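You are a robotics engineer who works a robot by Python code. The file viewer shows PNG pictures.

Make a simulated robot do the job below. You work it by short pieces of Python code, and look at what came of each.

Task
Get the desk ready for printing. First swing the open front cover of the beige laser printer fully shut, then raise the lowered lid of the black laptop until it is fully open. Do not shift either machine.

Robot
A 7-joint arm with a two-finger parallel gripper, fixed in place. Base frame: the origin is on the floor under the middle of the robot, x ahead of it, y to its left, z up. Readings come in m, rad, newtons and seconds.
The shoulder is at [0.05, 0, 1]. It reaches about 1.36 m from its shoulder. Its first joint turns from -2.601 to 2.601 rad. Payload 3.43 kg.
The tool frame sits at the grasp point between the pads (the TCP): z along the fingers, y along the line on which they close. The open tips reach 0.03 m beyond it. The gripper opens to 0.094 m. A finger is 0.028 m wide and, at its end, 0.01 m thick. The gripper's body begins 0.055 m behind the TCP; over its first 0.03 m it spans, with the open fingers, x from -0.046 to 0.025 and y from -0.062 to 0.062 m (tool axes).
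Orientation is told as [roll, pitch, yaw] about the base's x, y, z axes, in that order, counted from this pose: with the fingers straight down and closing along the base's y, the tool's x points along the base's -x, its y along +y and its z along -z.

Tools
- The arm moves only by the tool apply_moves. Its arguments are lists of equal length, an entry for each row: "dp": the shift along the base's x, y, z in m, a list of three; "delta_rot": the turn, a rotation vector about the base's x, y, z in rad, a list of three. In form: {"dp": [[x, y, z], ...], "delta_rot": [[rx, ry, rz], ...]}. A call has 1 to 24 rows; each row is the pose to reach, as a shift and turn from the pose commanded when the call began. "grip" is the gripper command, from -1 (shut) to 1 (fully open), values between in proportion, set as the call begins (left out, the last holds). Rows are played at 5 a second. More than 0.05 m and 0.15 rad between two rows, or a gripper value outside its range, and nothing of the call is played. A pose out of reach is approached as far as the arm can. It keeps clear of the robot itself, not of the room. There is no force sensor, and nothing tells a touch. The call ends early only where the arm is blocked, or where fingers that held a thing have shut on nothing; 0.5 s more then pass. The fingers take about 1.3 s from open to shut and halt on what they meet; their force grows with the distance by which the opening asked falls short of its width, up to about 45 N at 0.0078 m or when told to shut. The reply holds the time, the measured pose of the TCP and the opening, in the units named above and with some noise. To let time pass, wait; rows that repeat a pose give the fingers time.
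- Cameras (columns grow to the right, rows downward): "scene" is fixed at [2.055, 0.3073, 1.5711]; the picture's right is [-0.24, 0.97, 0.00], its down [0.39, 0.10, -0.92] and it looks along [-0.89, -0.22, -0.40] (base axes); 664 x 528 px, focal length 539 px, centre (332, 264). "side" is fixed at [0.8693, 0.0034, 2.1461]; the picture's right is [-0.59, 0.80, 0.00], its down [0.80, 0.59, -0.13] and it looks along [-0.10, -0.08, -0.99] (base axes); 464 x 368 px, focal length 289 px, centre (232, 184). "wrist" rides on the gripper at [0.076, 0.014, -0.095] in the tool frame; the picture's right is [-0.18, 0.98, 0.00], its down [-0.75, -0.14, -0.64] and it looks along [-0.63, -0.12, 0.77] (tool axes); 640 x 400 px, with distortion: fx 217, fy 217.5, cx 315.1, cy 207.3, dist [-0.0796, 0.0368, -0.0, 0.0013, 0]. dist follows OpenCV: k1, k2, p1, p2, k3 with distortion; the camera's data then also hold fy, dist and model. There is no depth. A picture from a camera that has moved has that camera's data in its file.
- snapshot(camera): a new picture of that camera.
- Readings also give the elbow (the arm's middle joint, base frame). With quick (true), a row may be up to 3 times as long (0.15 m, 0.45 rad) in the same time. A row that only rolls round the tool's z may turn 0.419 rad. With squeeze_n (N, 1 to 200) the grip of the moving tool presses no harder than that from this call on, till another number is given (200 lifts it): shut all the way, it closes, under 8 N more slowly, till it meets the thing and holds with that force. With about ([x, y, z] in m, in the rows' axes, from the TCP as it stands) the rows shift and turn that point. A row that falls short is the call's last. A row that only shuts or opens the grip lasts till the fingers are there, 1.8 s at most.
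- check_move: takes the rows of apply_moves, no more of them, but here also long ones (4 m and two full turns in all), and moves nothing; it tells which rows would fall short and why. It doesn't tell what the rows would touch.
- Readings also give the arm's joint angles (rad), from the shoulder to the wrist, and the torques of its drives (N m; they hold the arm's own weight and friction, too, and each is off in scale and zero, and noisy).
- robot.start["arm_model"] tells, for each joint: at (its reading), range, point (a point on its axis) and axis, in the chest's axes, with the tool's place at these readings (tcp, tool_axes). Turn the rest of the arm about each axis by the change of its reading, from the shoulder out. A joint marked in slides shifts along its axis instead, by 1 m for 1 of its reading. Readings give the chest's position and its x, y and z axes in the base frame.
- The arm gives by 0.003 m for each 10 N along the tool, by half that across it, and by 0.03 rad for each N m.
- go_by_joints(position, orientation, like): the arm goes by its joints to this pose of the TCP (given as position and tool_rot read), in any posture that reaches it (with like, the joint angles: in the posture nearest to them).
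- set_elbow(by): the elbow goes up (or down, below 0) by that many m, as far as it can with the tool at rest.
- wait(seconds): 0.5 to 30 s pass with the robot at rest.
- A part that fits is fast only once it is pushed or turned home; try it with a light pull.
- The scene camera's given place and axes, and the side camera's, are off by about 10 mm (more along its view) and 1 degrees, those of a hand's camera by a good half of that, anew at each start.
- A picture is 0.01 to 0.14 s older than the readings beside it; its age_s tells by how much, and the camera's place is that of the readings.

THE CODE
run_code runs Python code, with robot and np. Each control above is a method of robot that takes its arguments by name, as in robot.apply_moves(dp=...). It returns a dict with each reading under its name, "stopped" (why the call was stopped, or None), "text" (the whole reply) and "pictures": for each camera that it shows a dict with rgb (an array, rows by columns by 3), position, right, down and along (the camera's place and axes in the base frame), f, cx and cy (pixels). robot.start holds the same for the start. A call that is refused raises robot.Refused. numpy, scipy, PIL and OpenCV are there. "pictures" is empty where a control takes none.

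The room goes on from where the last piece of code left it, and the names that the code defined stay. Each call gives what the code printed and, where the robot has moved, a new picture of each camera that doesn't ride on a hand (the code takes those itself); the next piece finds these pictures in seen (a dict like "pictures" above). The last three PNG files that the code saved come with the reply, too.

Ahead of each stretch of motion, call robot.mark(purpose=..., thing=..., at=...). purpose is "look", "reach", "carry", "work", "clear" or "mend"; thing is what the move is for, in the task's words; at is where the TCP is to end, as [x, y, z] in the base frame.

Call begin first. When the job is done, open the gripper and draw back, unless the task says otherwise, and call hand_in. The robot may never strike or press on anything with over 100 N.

Request:
begin()

```text
The code runs in /workdir/runs/start0.
time_s: 0.0
position: [0.9563, 0.2492, 1.1106]
tool_rot: [0.001, -0.001, 0.0]
opening: 0.0944
joint angles: [-0.269, 1.89, 0.215, 0.276, 0.0, -1.89, 0.269]
joint torques: [-0.94, 30.6, 10.24, 8.42, -0.16, 0.12, 0.12]
elbow: [0.8625, 0.2257, 1.28]
chest position: [-0.0002, 0.0004, 0.9985]
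chest axes: [[1.0, 0.0, 0.0], [0.0, 1.0, 0.0], [0.0, 0.0, 1.0]]
at 0 s; pictures: scene, side
```

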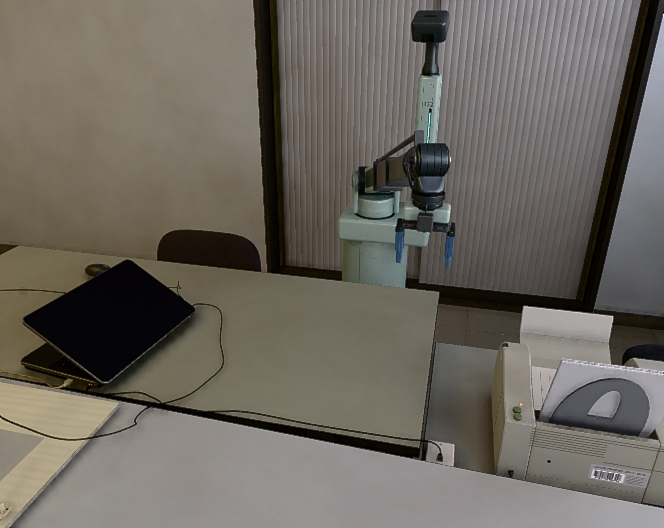

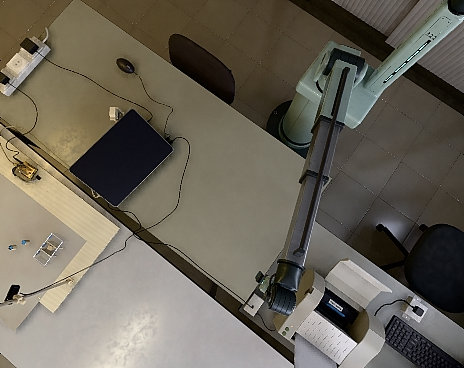

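```python
from PIL import Image
import cv2
print(robot.start.keys())
print(robot.start['arm_model'])
print(robot.start['text'])
def sv(p,name,box=None,k=3):
    im=Image.fromarray(p['rgb'])
    if box: im=im.crop(box)
    im=im.resize((im.width*k,im.height*k),Image.BICUBIC); im.save(name)
P0=robot.start['pictures']
for k,v in P0.items(): print(k,{a:b for a,b in v.items() if a!='rgb'})
sv(P0['scene'],'a.png',(440,280,664,528),4)
sv(P0['side'],'b.png',(240,230,430,368),5)
w=robot.snapshot(camera='wrist')
print(w.keys())
W0=w['pictures']['wrist']
print({a:b for a,b in W0.items() if a!='rgb'})
sv(W0,'c.png',k=2)
```

```text
dict_keys(['stopped', 'text', 'time_s', 'position', 'tool_rot', 'opening', 'joint angles', 'joint torques', 'elbow', 'chest position', 'chest axes', 'pictures', 'arm_model'])
{'at': [-0.2693, 1.89002, 0.21398, 0.27559, 0.0, -1.89002, 0.26913], 'range': [[-2.56563, 2.56563], [0.66323, 2.40855], [0.0, 0.33161], [0.0, 0.33161], [-2.86234, 2.86234], [-2.00713, 2.00713], [-3.00197, 3.00197]], 'point': [[0.05, 0.0, -0.13], [0.05, 0.0, 0.0], [0.5936, 0.15, 0.1864], [0.8642, 0.2246, 0.2791], [0.8642, 0.2246, 0.2791], [0.9557, 0.2499, 0.3105], [0.9557, 0.2499, 0.2455]], 'axis': [[0.0, 0.0, -1.0], [0.266, -0.964, 0.0], [0.9153, 0.2525, 0.3138], [0.9153, 0.2525, 0.3138], [0.9153, 0.2525, 0.3138], [0.266, -0.964, 0.0001], [0.0, -0.0001, -1.0]], 'slides': [False, False, True, True, False, False, False], 'tcp': [0.9557, 0.2499, 0.1105], 'tool_axes': [[-1.0, 0.0, 0.0], [0.0, 1.0, -0.0001], [0.0, -0.0001, -1.0]]}
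time_s: 0.0
position: [0.9563, 0.2492, 1.1106]
tool_rot: [0.001, -0.001, 0.0]
opening: 0.0944
joint angles: [-0.269, 1.89, 0.215, 0.276, 0.0, -1.89, 0.269]
joint torques: [-0.94, 30.6, 10.24, 8.42, -0.16, 0.12, 0.12]
elbow: [0.8625, 0.2257, 1.28]
chest position: [-0.0002, 0.0004, 0.9985]
chest axes: [[1.0, 0.0, 0.0], [0.0, 1.0, 0.0], [0.0, 0.0, 1.0]]
scene {'position': array([2.055 , 0.3073, 1.5711]), 'right': array([-0.2403,  0.9707,  0.    ]), 'down': array([ 0.3903,  0.0966, -0.9156]), 'along': array([-0.8888, -0.22  , -0.4021]), 'f': 538.8, 'cx': 332.0, 'cy': 264.0, 'age_s': 0.104}
wrist {'position': array([0.8788, 0.2648, 1.2056]), 'right': array([1.826e-01, 9.832e-01, 4.000e-04]), 'down': array([ 0.7543, -0.1404,  0.6413]), 'along': array([ 0.6306, -0.1167, -0.7673]), 'f': 217.0, 'cx': 315.1, 'cy': 207.3, 'fy': 217.5, 'dist': array([-0.0796,  0.0368, -0.    ,  0.0013,  0.    ]), 'model': 'radial', 'age_s': 0.095}
side {'position': array([0.8693, 0.0034, 2.1461]), 'right': array([-0.5943,  0.8042,  0.    ]), 'down': array([ 0.7978,  0.5895, -0.1268]), 'along': array([-0.102 , -0.0754, -0.9919]), 'f': 289.4, 'cx': 232.0, 'cy': 184.0, 'age_s': 0.096}
dict_keys(['stopped', 'text', 'taken', 'pictures'])
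{'position': array([0.8788, 0.2648, 1.2056]), 'right': array([1.826e-01, 9.832e-01, 4.000e-04]), 'down': array([ 0.7543, -0.1404,  0.6413]), 'along': array([ 0.6306, -0.1167, -0.7673]), 'f': 217.0, 'cx': 315.1, 'cy': 207.3, 'fy': 217.5, 'dist': array([-0.0796,  0.0368, -0.    ,  0.0013,  0.    ]), 'model': 'radial', 'age_s': 0.095}
at 0 s; pictures: a.png, b.png, c.png
```

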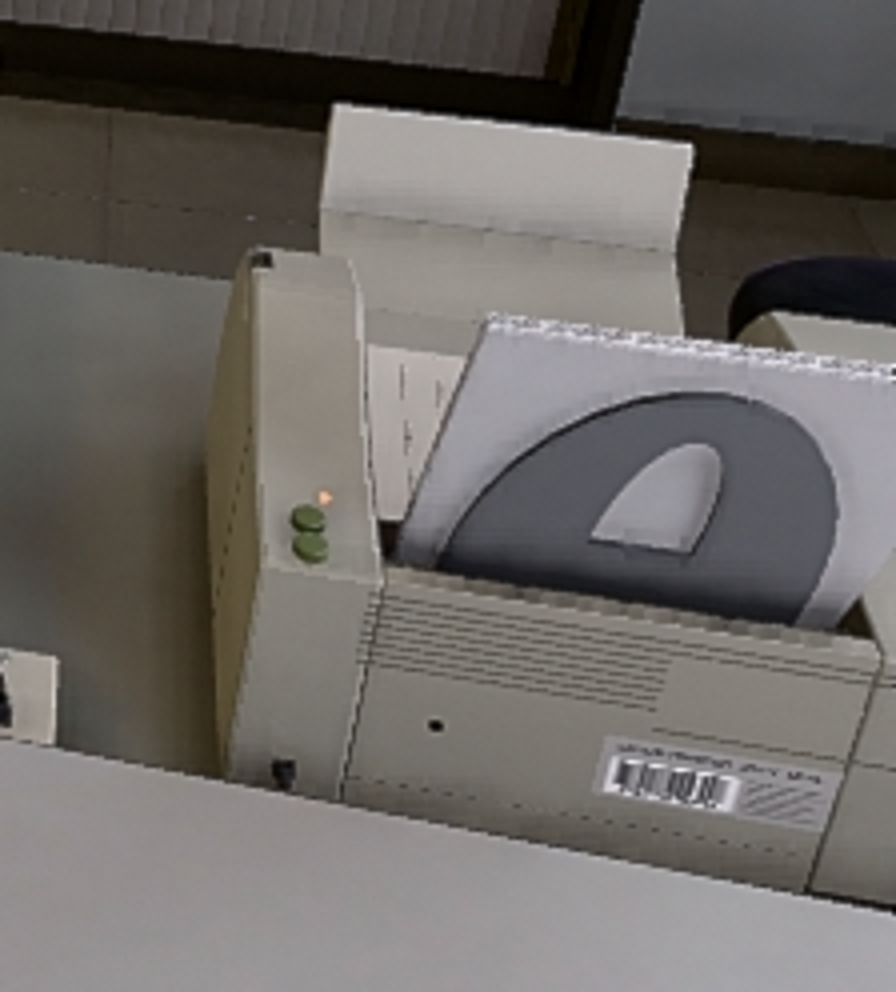

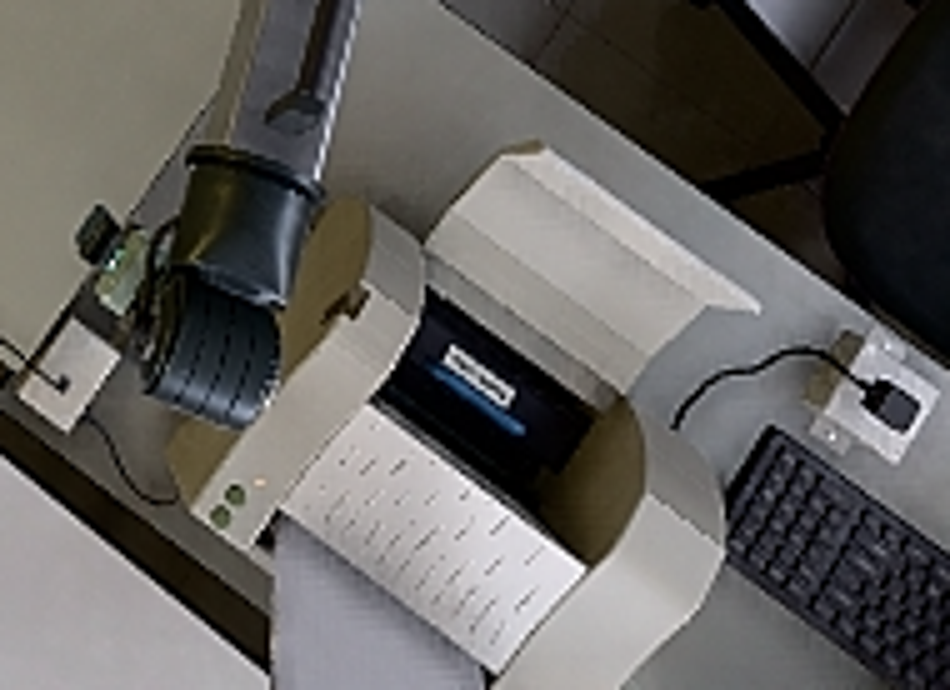

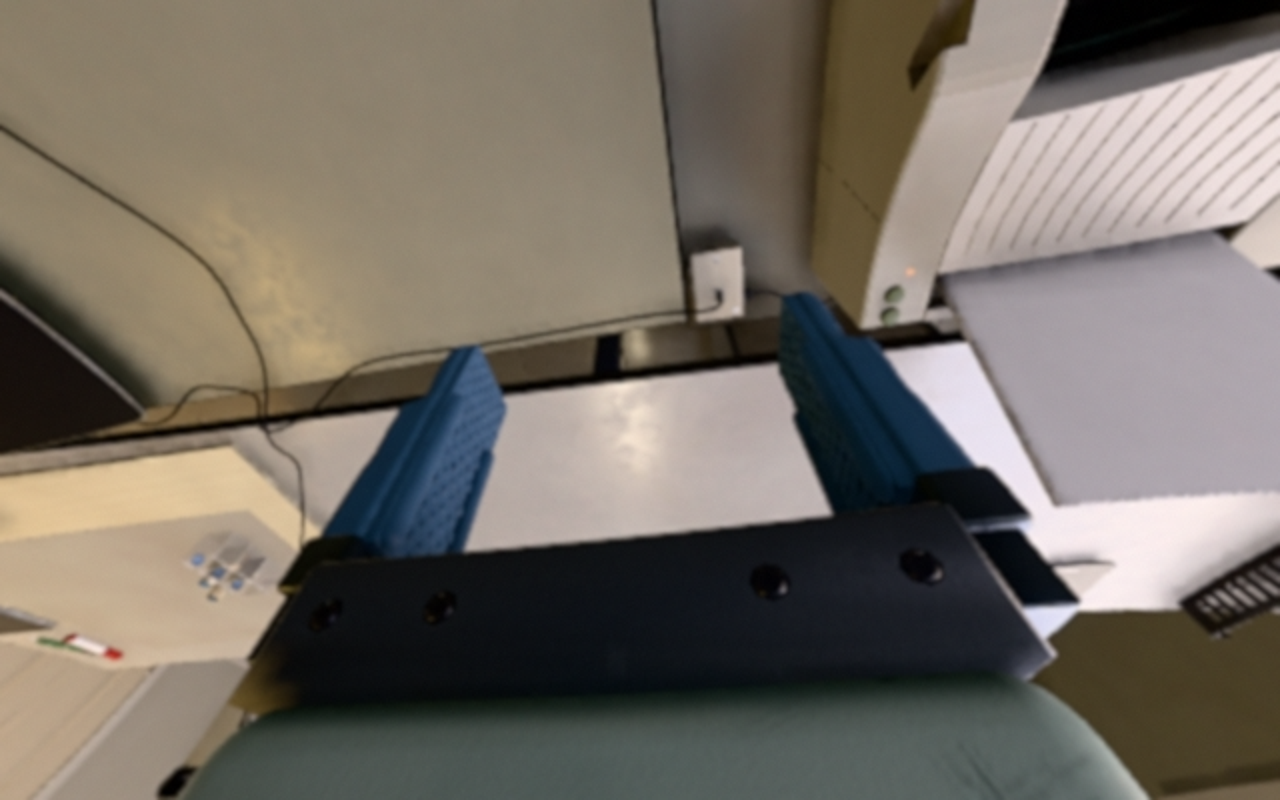

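```python
def ray(p,u,v):
    if 'dist' in p:
        K=np.array([[p['f'],0,p['cx']],[0,p['fy'],p['cy']],[0,0,1.]])
        x,y=cv2.undistortPointsIter(np.array([[[u,v]]],float),K,np.array(p['dist'],float),None,None,(3,100,1e-9))[0,0]
    else:
        x,y=(u-p['cx'])/p['f'],(v-p['cy'])/p['f']
    d=p['along']+x*p['right']+y*p['down']
    return np.array(p['position']),d/np.linalg.norm(d)
def proj(p,X):
    d=np.array(X)-p['position']; c=np.array([d@p['right'],d@p['down'],d@p['along']])
    if 'dist' in p:
        K=np.array([[p['f'],0,p['cx']],[0,p['fy'],p['cy']],[0,0,1.]])
        return cv2.projectPoints(c.reshape(1,3),np.zeros(3),np.zeros(3),K,np.array(p['dist'],float))[0].ravel()
    return np.array([p['cx']+p['f']*c[0]/c[2],p['cy']+p['f']*c[1]/c[2]])
def tri(*obs):
    A=np.zeros((3,3));b=np.zeros(3);R=[ray(*o) for o in obs]
    for o,d in R:
        M=np.eye(3)-np.outer(d,d);A+=M;b+=M@o
    X=np.linalg.solve(A,b)
    return X.round(4),[round(float(np.linalg.norm(np.cross(X-o,d))),4) for o,d in R]
def onz(p,u,v,z):
    o,d=ray(p,u,v);return (o+d*(z-o[2])/d[2]).round(4)
from PIL import ImageDraw
def svg(p,name,box,k=5,step=10,gain=1,pts=None,gamma=1):
    a=(255*np.clip(p['rgb']/255.*gain,0,1)**gamma).astype(np.uint8)
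    im=Image.fromarray(a).crop(box);im=im.resize((im.width*k,im.height*k),Image.BICUBIC)
    d=ImageDraw.Draw(im)
    for u in range((box[0]//step+1)*step,box[2],step):
        x=(u-box[0])*k;d.line([x,0,x,8],fill=(255,255,0));d.text((x+2,8),str(u),fill=(255,255,0))
    for v in range((box[1]//step+1)*step,box[3],step):
        y=(v-box[1])*k;d.line([0,y,8,y],fill=(255,255,0));d.text((10,y-4),str(v),fill=(255,255,0))
    if pts is not None:
        for X in pts:
            u,v=proj(p,X);x=(u-box[0])*k;y=(v-box[1])*k
            d.ellipse([x-2,y-2,x+2,y+2],fill=(255,0,0))
    im.save(name)
svg(P0['scene'],'a.png',(0,240,240,420),5,gamma=.6)
svg(P0['side'],'b.png',(50,90,200,230),7,gamma=.6)
svg(P0['side'],'c.png',(270,245,410,368),8,gamma=.9)
```

```text
at 0 s; pictures: a.png, b.png, c.png
```

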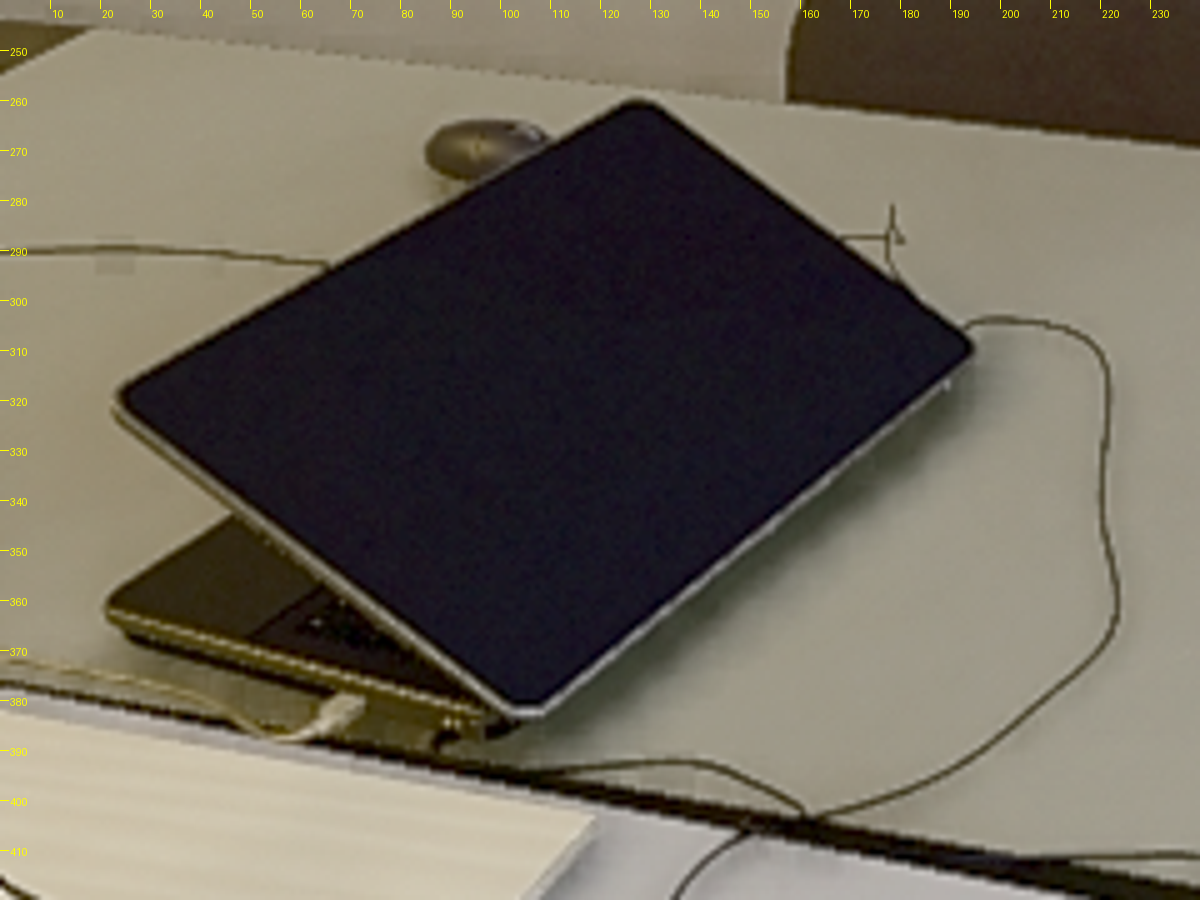

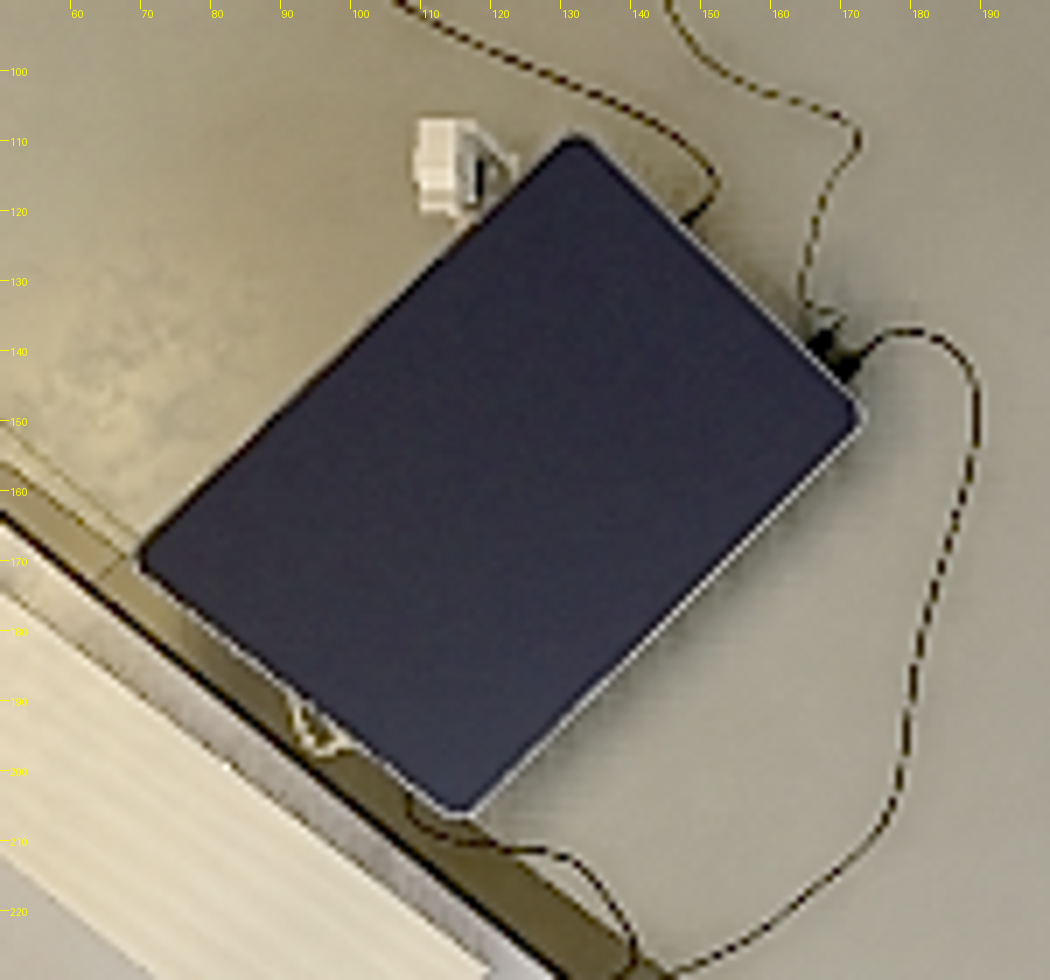

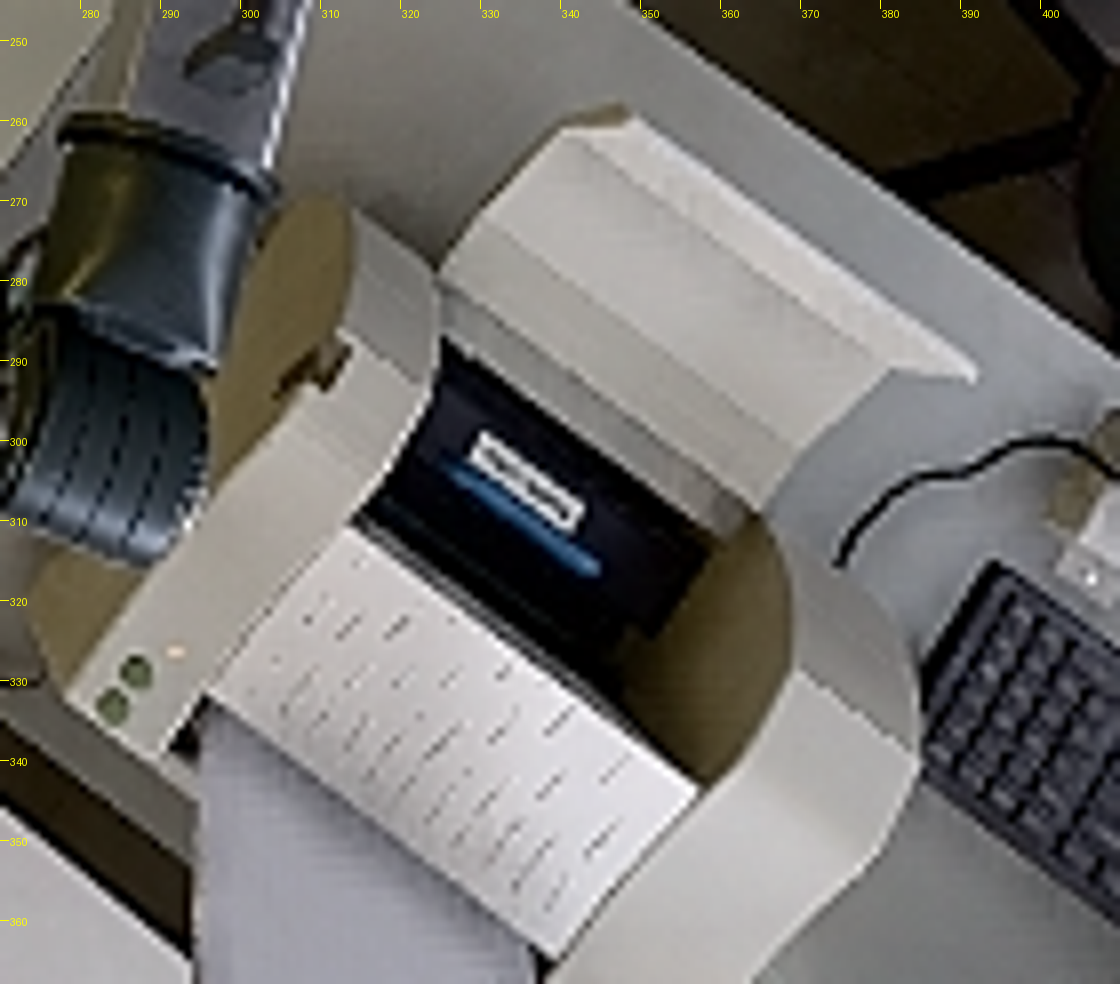

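```python
S,D=P0['scene'],P0['side']
# pixel-edge coordinates
corr={
'lid_top_near':((127.5,258.5),(132.2,107.8),None),
'lid_top_far':((21,319.5),(67.7,169.5),None),
'lid_hinge_near':((196,309),(174.2,149.7),None),
'lid_hinge_far':((105,384.5),(115.7,208),(73,207.5)),
'cov_tip_r':((523.5,306),(348.5,259),None),
'cov_tip_l':((613.2,316),(392.2,292.6),None),
'cov_k1_r':((520.2,331.5),(340,261),None),
'cov_k1_l':((609,343.2),(381.5,291),None),
'btn1':((517,409.5),(287,329),(447,146.5)),
'btn2':((517.6,416.7),(284,333.3),(445,157.5)),
'led':((521.2,404.3),(292,326.4),(455.2,136)),
'pr_backcorner':((505,422),(278,331.7),(431.5,164)),
'pr_backcorner2':((535.5,425.5),(290,339),(463,160)),
}
for k,(a,b,c) in corr.items():
    print(k,tri((S,*a),(D,*b)), (tri((S,*a),(W0,*c)),tri((D,*b),(W0,*c))) if c else '')
svg(S,'a.png',(380,130,480,290),6)
svg(S,'b.png',(480,290,664,480),6)
svg(D,'c.png',(0,0,464,368),3,step=20)
```

```text
lid_top_near (array([ 0.7357, -0.6533,  0.9231]), [0.0084, 0.0084]) 
lid_top_far (array([ 1.1166, -0.7043,  0.9138]), [0.0055, 0.0055]) 
lid_hinge_near (array([ 0.7639, -0.4266,  0.7942]), [0.0069, 0.0069]) 
lid_hinge_far (array([ 1.147 , -0.4756,  0.7841]), [0.004, 0.004]) ((array([ 1.1259, -0.4948,  0.7562]), [0.0099, 0.0099]), (array([ 1.14  , -0.4865,  0.7494]), [0.0123, 0.0123]))
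cov_tip_r (array([0.7047, 0.4955, 0.8931]), [0.0015, 0.0015]) 
cov_tip_l (array([0.711 , 0.7144, 0.896 ]), [0.0002, 0.0002]) 
cov_k1_r (array([0.7258, 0.4951, 0.8271]), [0.001, 0.001]) 
cov_k1_l (array([0.724 , 0.7153, 0.8227]), [0.0009, 0.0009]) 
btn1 (array([1.0959, 0.4612, 0.8517]), [0.0005, 0.0005]) ((array([1.0804, 0.4669, 0.8419]), [0.0031, 0.0031]), (array([1.1001, 0.4813, 0.811 ]), [0.0067, 0.0067]))
btn2 (array([1.1177, 0.4612, 0.8507]), [0.0005, 0.0005]) ((array([1.1029, 0.4672, 0.8414]), [0.0035, 0.0035]), (array([1.1222, 0.4801, 0.8138]), [0.0067, 0.0067]))
led (array([1.0749, 0.4717, 0.8509]), [0.0002, 0.0002]) ((array([1.0617, 0.4766, 0.843 ]), [0.0034, 0.0034]), (array([1.0768, 0.489 , 0.819 ]), [0.0062, 0.0062]))
pr_backcorner (array([1.1293, 0.4385, 0.8424]), [0.0008, 0.0008]) ((array([1.1167, 0.4446, 0.8349]), [0.0056, 0.0056]), (array([1.1336, 0.4561, 0.8113]), [0.0064, 0.0064]))
pr_backcorner2 (array([1.1233, 0.4974, 0.8405]), [0.0005, 0.0005]) ((array([1.1162, 0.5028, 0.838 ]), [0.0053, 0.0053]), (array([1.1217, 0.506 , 0.834 ]), [0.006, 0.006]))
at 0 s; pictures: a.png, b.png, c.png
```

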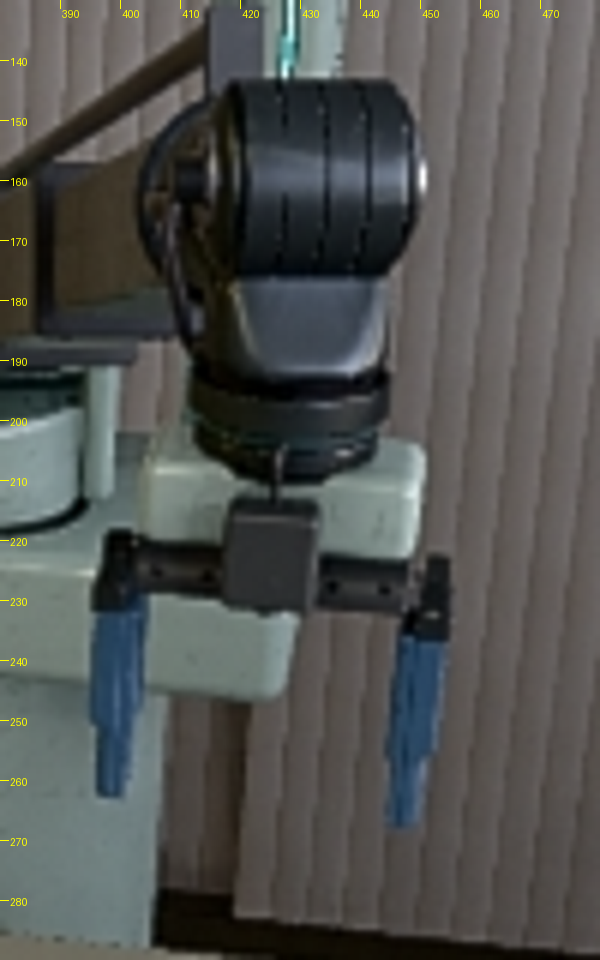

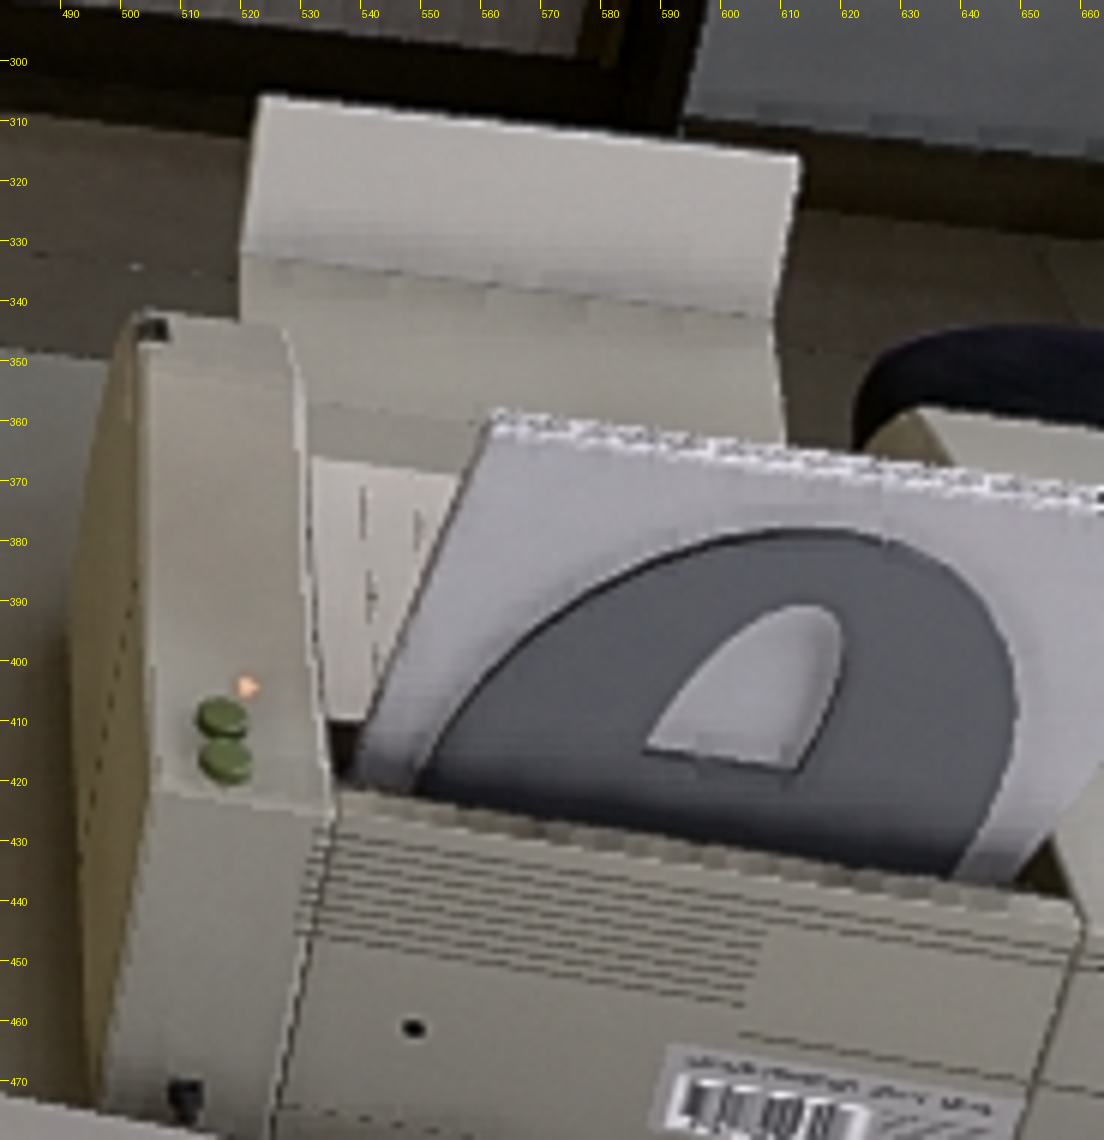

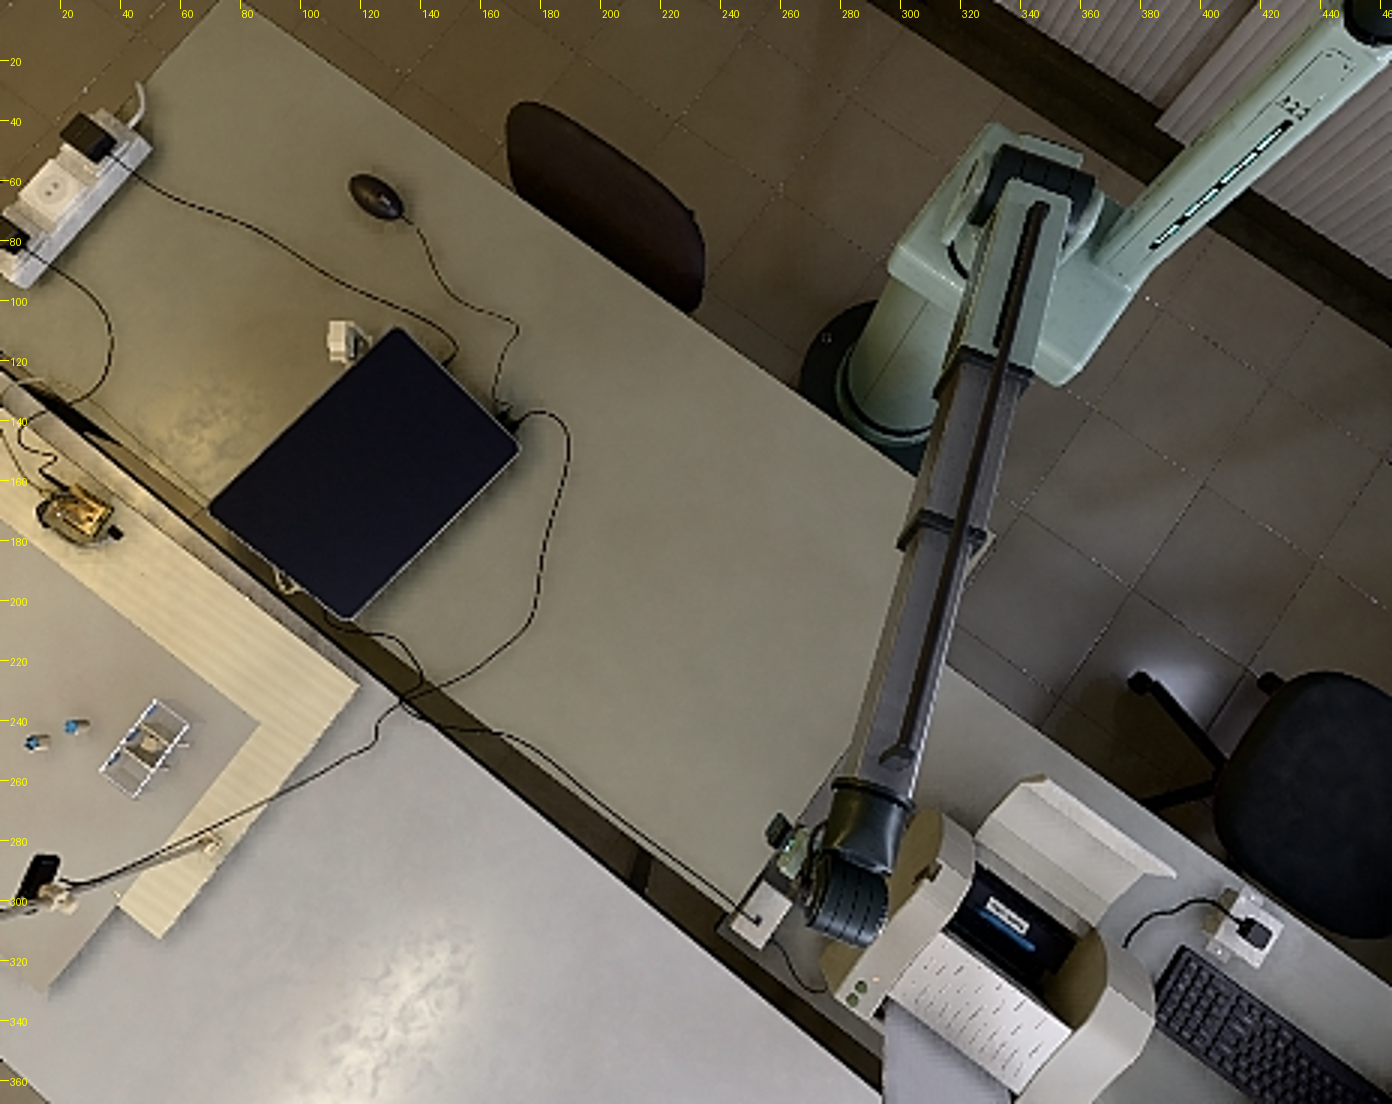

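```python
from scipy.spatial.transform import Rotation as Rot, Slerp
R0=np.diag([-1.,1,-1])
cmd={'p':np.array([0.9557,0.2499,1.1105]),'R':Rot.identity()}
LOG=[]
def rows(ps,Rs):
    return dict(dp=[(np.array(p)-cmd['p']).tolist() for p in ps],delta_rot=[(R*cmd['R'].inv()).as_rotvec().tolist() for R in Rs])
def play(ps,Rs,**kw):
    r=robot.apply_moves(**rows(ps,Rs),**kw)
    if r['stopped'] is None:
        cmd['p']=np.array(ps[-1]);cmd['R']=Rs[-1]
    else:
        print('STOPPED',r['stopped'])
        cmd['p']=np.array(r['position']);cmd['R']=Rot.from_euler('xyz',r['tool_rot'])
    print(r['text']); print('cmd',cmd['p'].round(4),cmd['R'].as_euler('xyz').round(3))
    return r
def snap(r):
    d={c:robot.snapshot(camera=c)['pictures'][c] for c in ('wrist','scene','side')}
    d['r']=r;LOG.append(d);return d
LOG.append({'wrist':W0,'scene':S,'side':D,'r':robot.start})
def bez(P,t):
    P=[np.array(p,float) for p in P]
    while len(P)>1:P=[(1-t)*a+t*b for a,b in zip(P,P[1:])]
    return P[0]
B1=[cmd['p'].copy(),(0.63,0.40,1.08),(0.62,0.605,0.92)]
ts=np.linspace(0,1,19)[1:]
ps=[bez(B1,t) for t in ts];Rs=[Rot.from_rotvec([0,-0.75*t**1.5,0]) for t in ts]
print(robot.check_move(**rows(ps,Rs))['text'])
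robot.mark(purpose='reach',thing='front cover of the beige laser printer',at=[0.66,0.605,0.89])
r=play(ps[:9],Rs[:9],grip=-1,squeeze_n=20)
L=snap(r);sv(L['wrist'],'a.png',k=2)
```

```text
every row is in reach
time_s: 2.4
position: [0.7076, 0.4136, 1.0471]
tool_rot: [0.0, -0.266, -0.003]
opening: 0.0501
joint angles: [-0.599, 1.887, 0.106, 0.164, -0.15, -1.667, 0.572]
joint torques: [-0.82, 23.26, 10.07, 8.55, -0.4, 0.23, 0.12]
elbow: [0.5753, 0.3609, 1.2084]
joints allow a turn about the tool's z of: [2.443, -3.491]
chest position: [-0.0002, 0.0004, 0.9985]
chest axes: [[1.0, 0.0001, 0.0], [-0.0001, 1.0, 0.0], [0.0, 0.0, 1.0]]
cmd [0.7089 0.4137 1.0476] [ 0.    -0.265  0.   ]
at 3 s; pictures: scene, side, a.png
```

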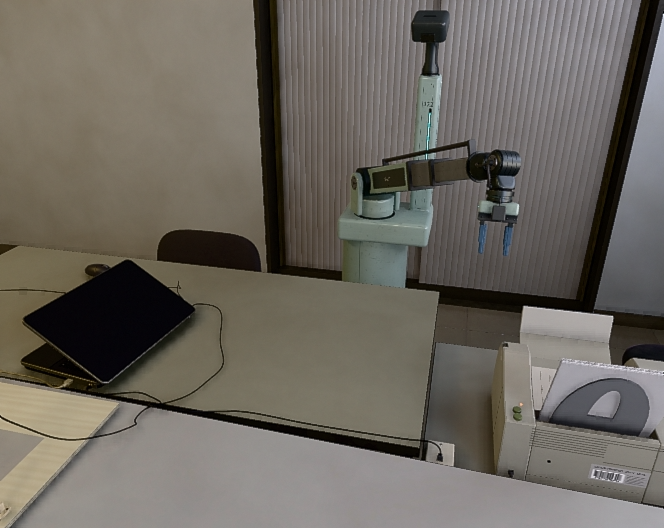

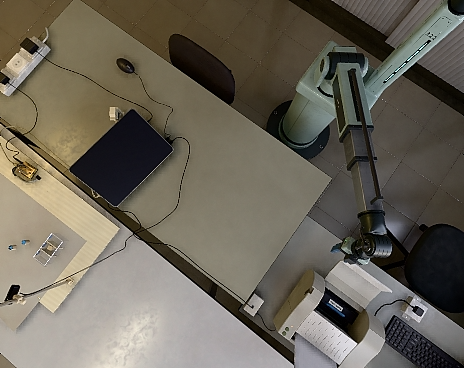

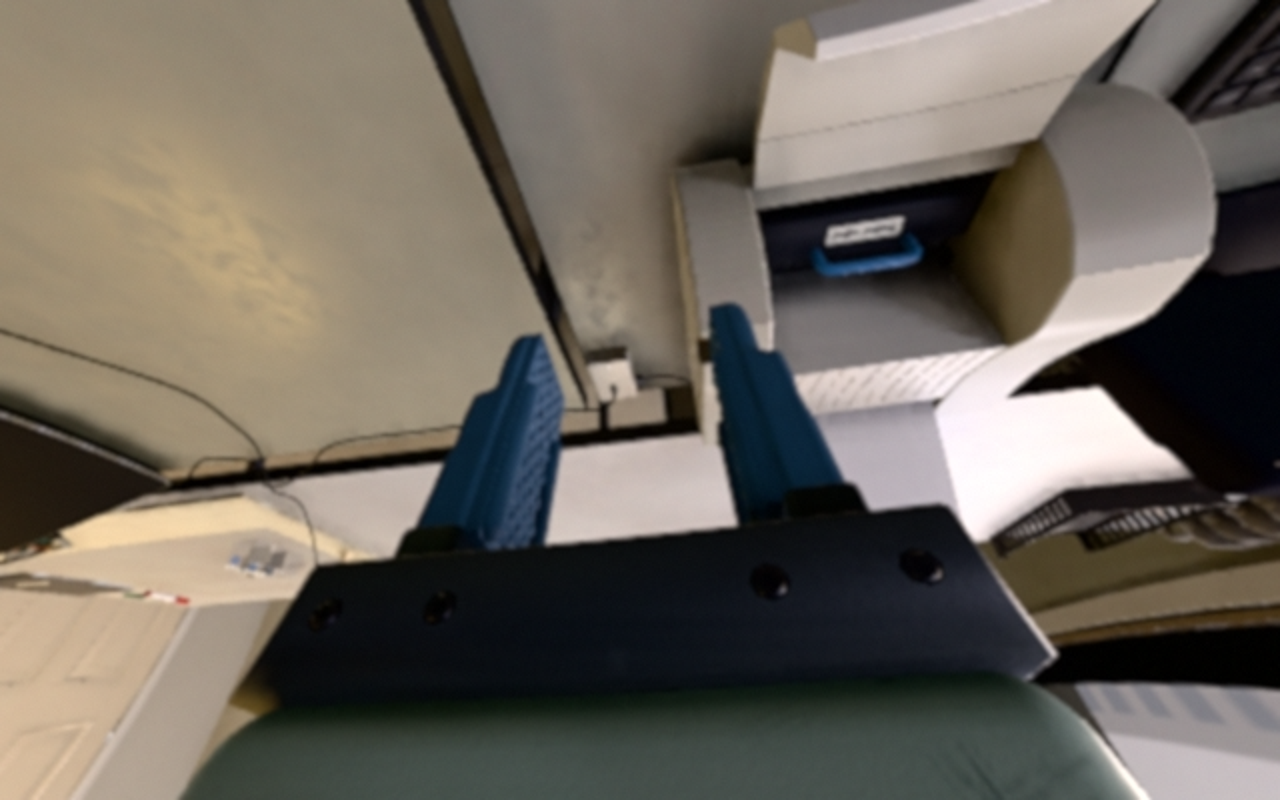

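```python
L1=LOG[1]
svg(L1['wrist'],'a.png',(280,0,620,240),4)
svg(L1['scene'],'b.png',(450,140,550,270),7)
svg(L1['side'],'c.png',(230,220,410,368),7)
print(tri((L1['wrist'],408,29),(S,523.5,306),(D,348.5,260.5)))
```

```text
(array([0.697 , 0.5031, 0.8856]), [0.0117, 0.0061, 0.0122])
at 3 s; pictures: a.png, b.png, c.png
```

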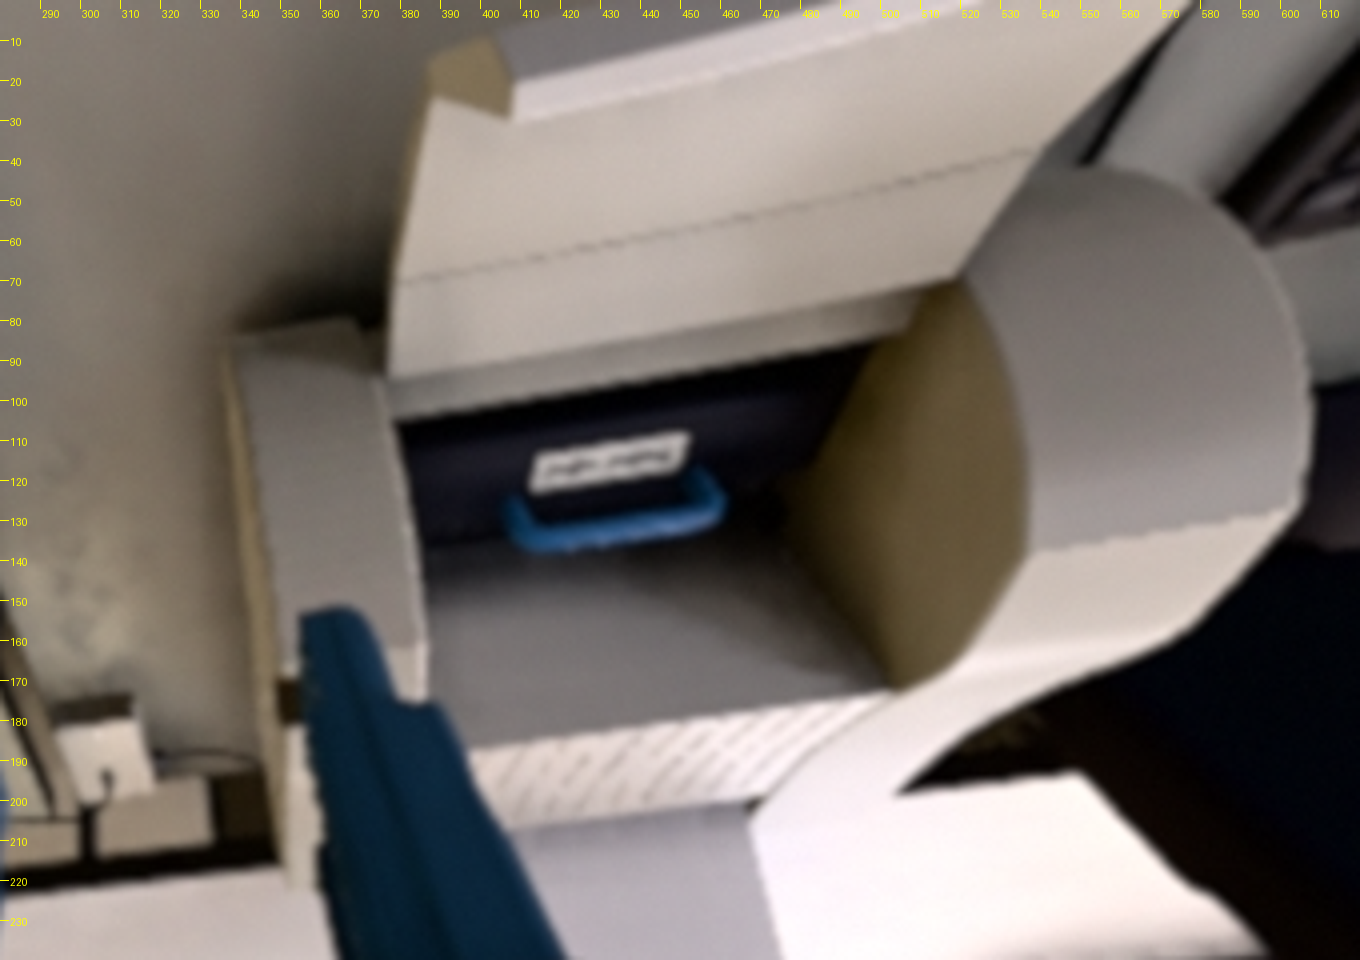

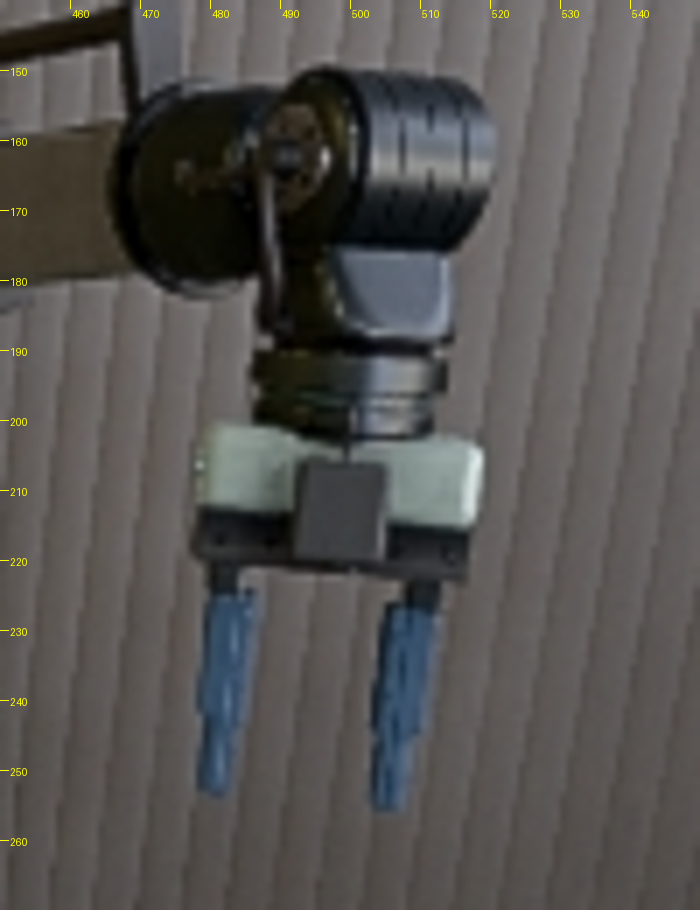

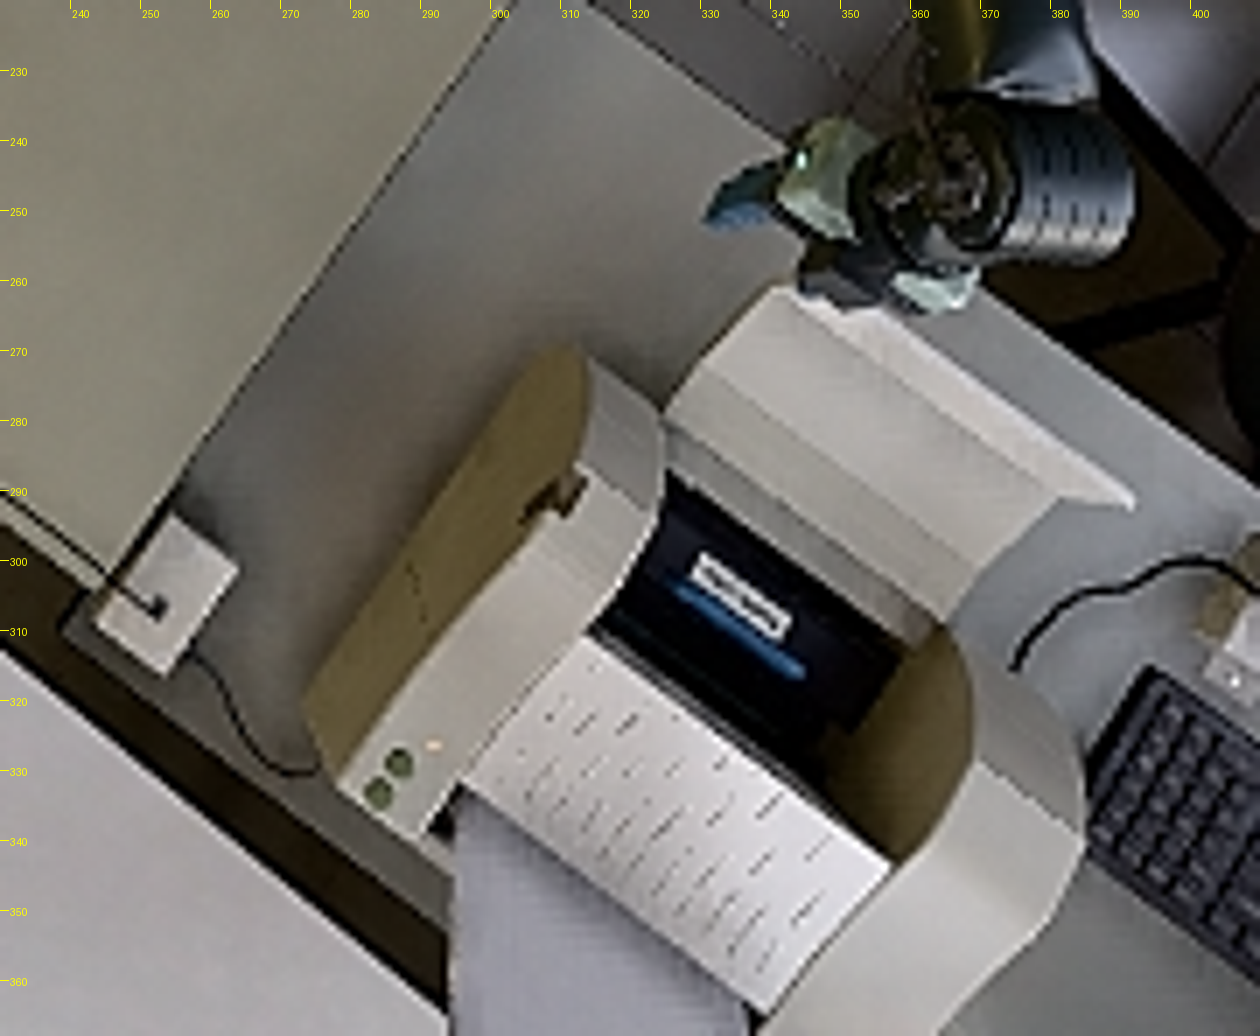

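```python
r=play(ps[9:],Rs[9:])
L=snap(r);sv(L['wrist'],'a.png',k=2)
svg(L['scene'],'b.png',(500,180,620,340),6)
svg(L['side'],'c.png',(300,220,464,368),7)
```

```text
time_s: 6.8
position: [0.6202, 0.6056, 0.9191]
tool_rot: [-0.007, -0.751, 0.004]
opening: 0.0
joint angles: [-0.949, 1.658, 0.096, 0.15, -0.628, -1.234, 1.026]
joint torques: [-0.44, 24.96, 3.16, 2.89, -0.8, 0.49, 0.01]
elbow: [0.4272, 0.5224, 1.057]
joints allow a turn about the tool's z of: [1.92, -4.014]
chest position: [-0.0002, 0.0004, 0.9985]
chest axes: [[1.0, 0.0, 0.0], [0.0, 1.0, 0.0], [0.0, 0.0, 1.0]]
cmd [0.62  0.605 0.92 ] [ 0.   -0.75  0.  ]
at 7 s; pictures: scene, side, a.png, b.png, c.png
```

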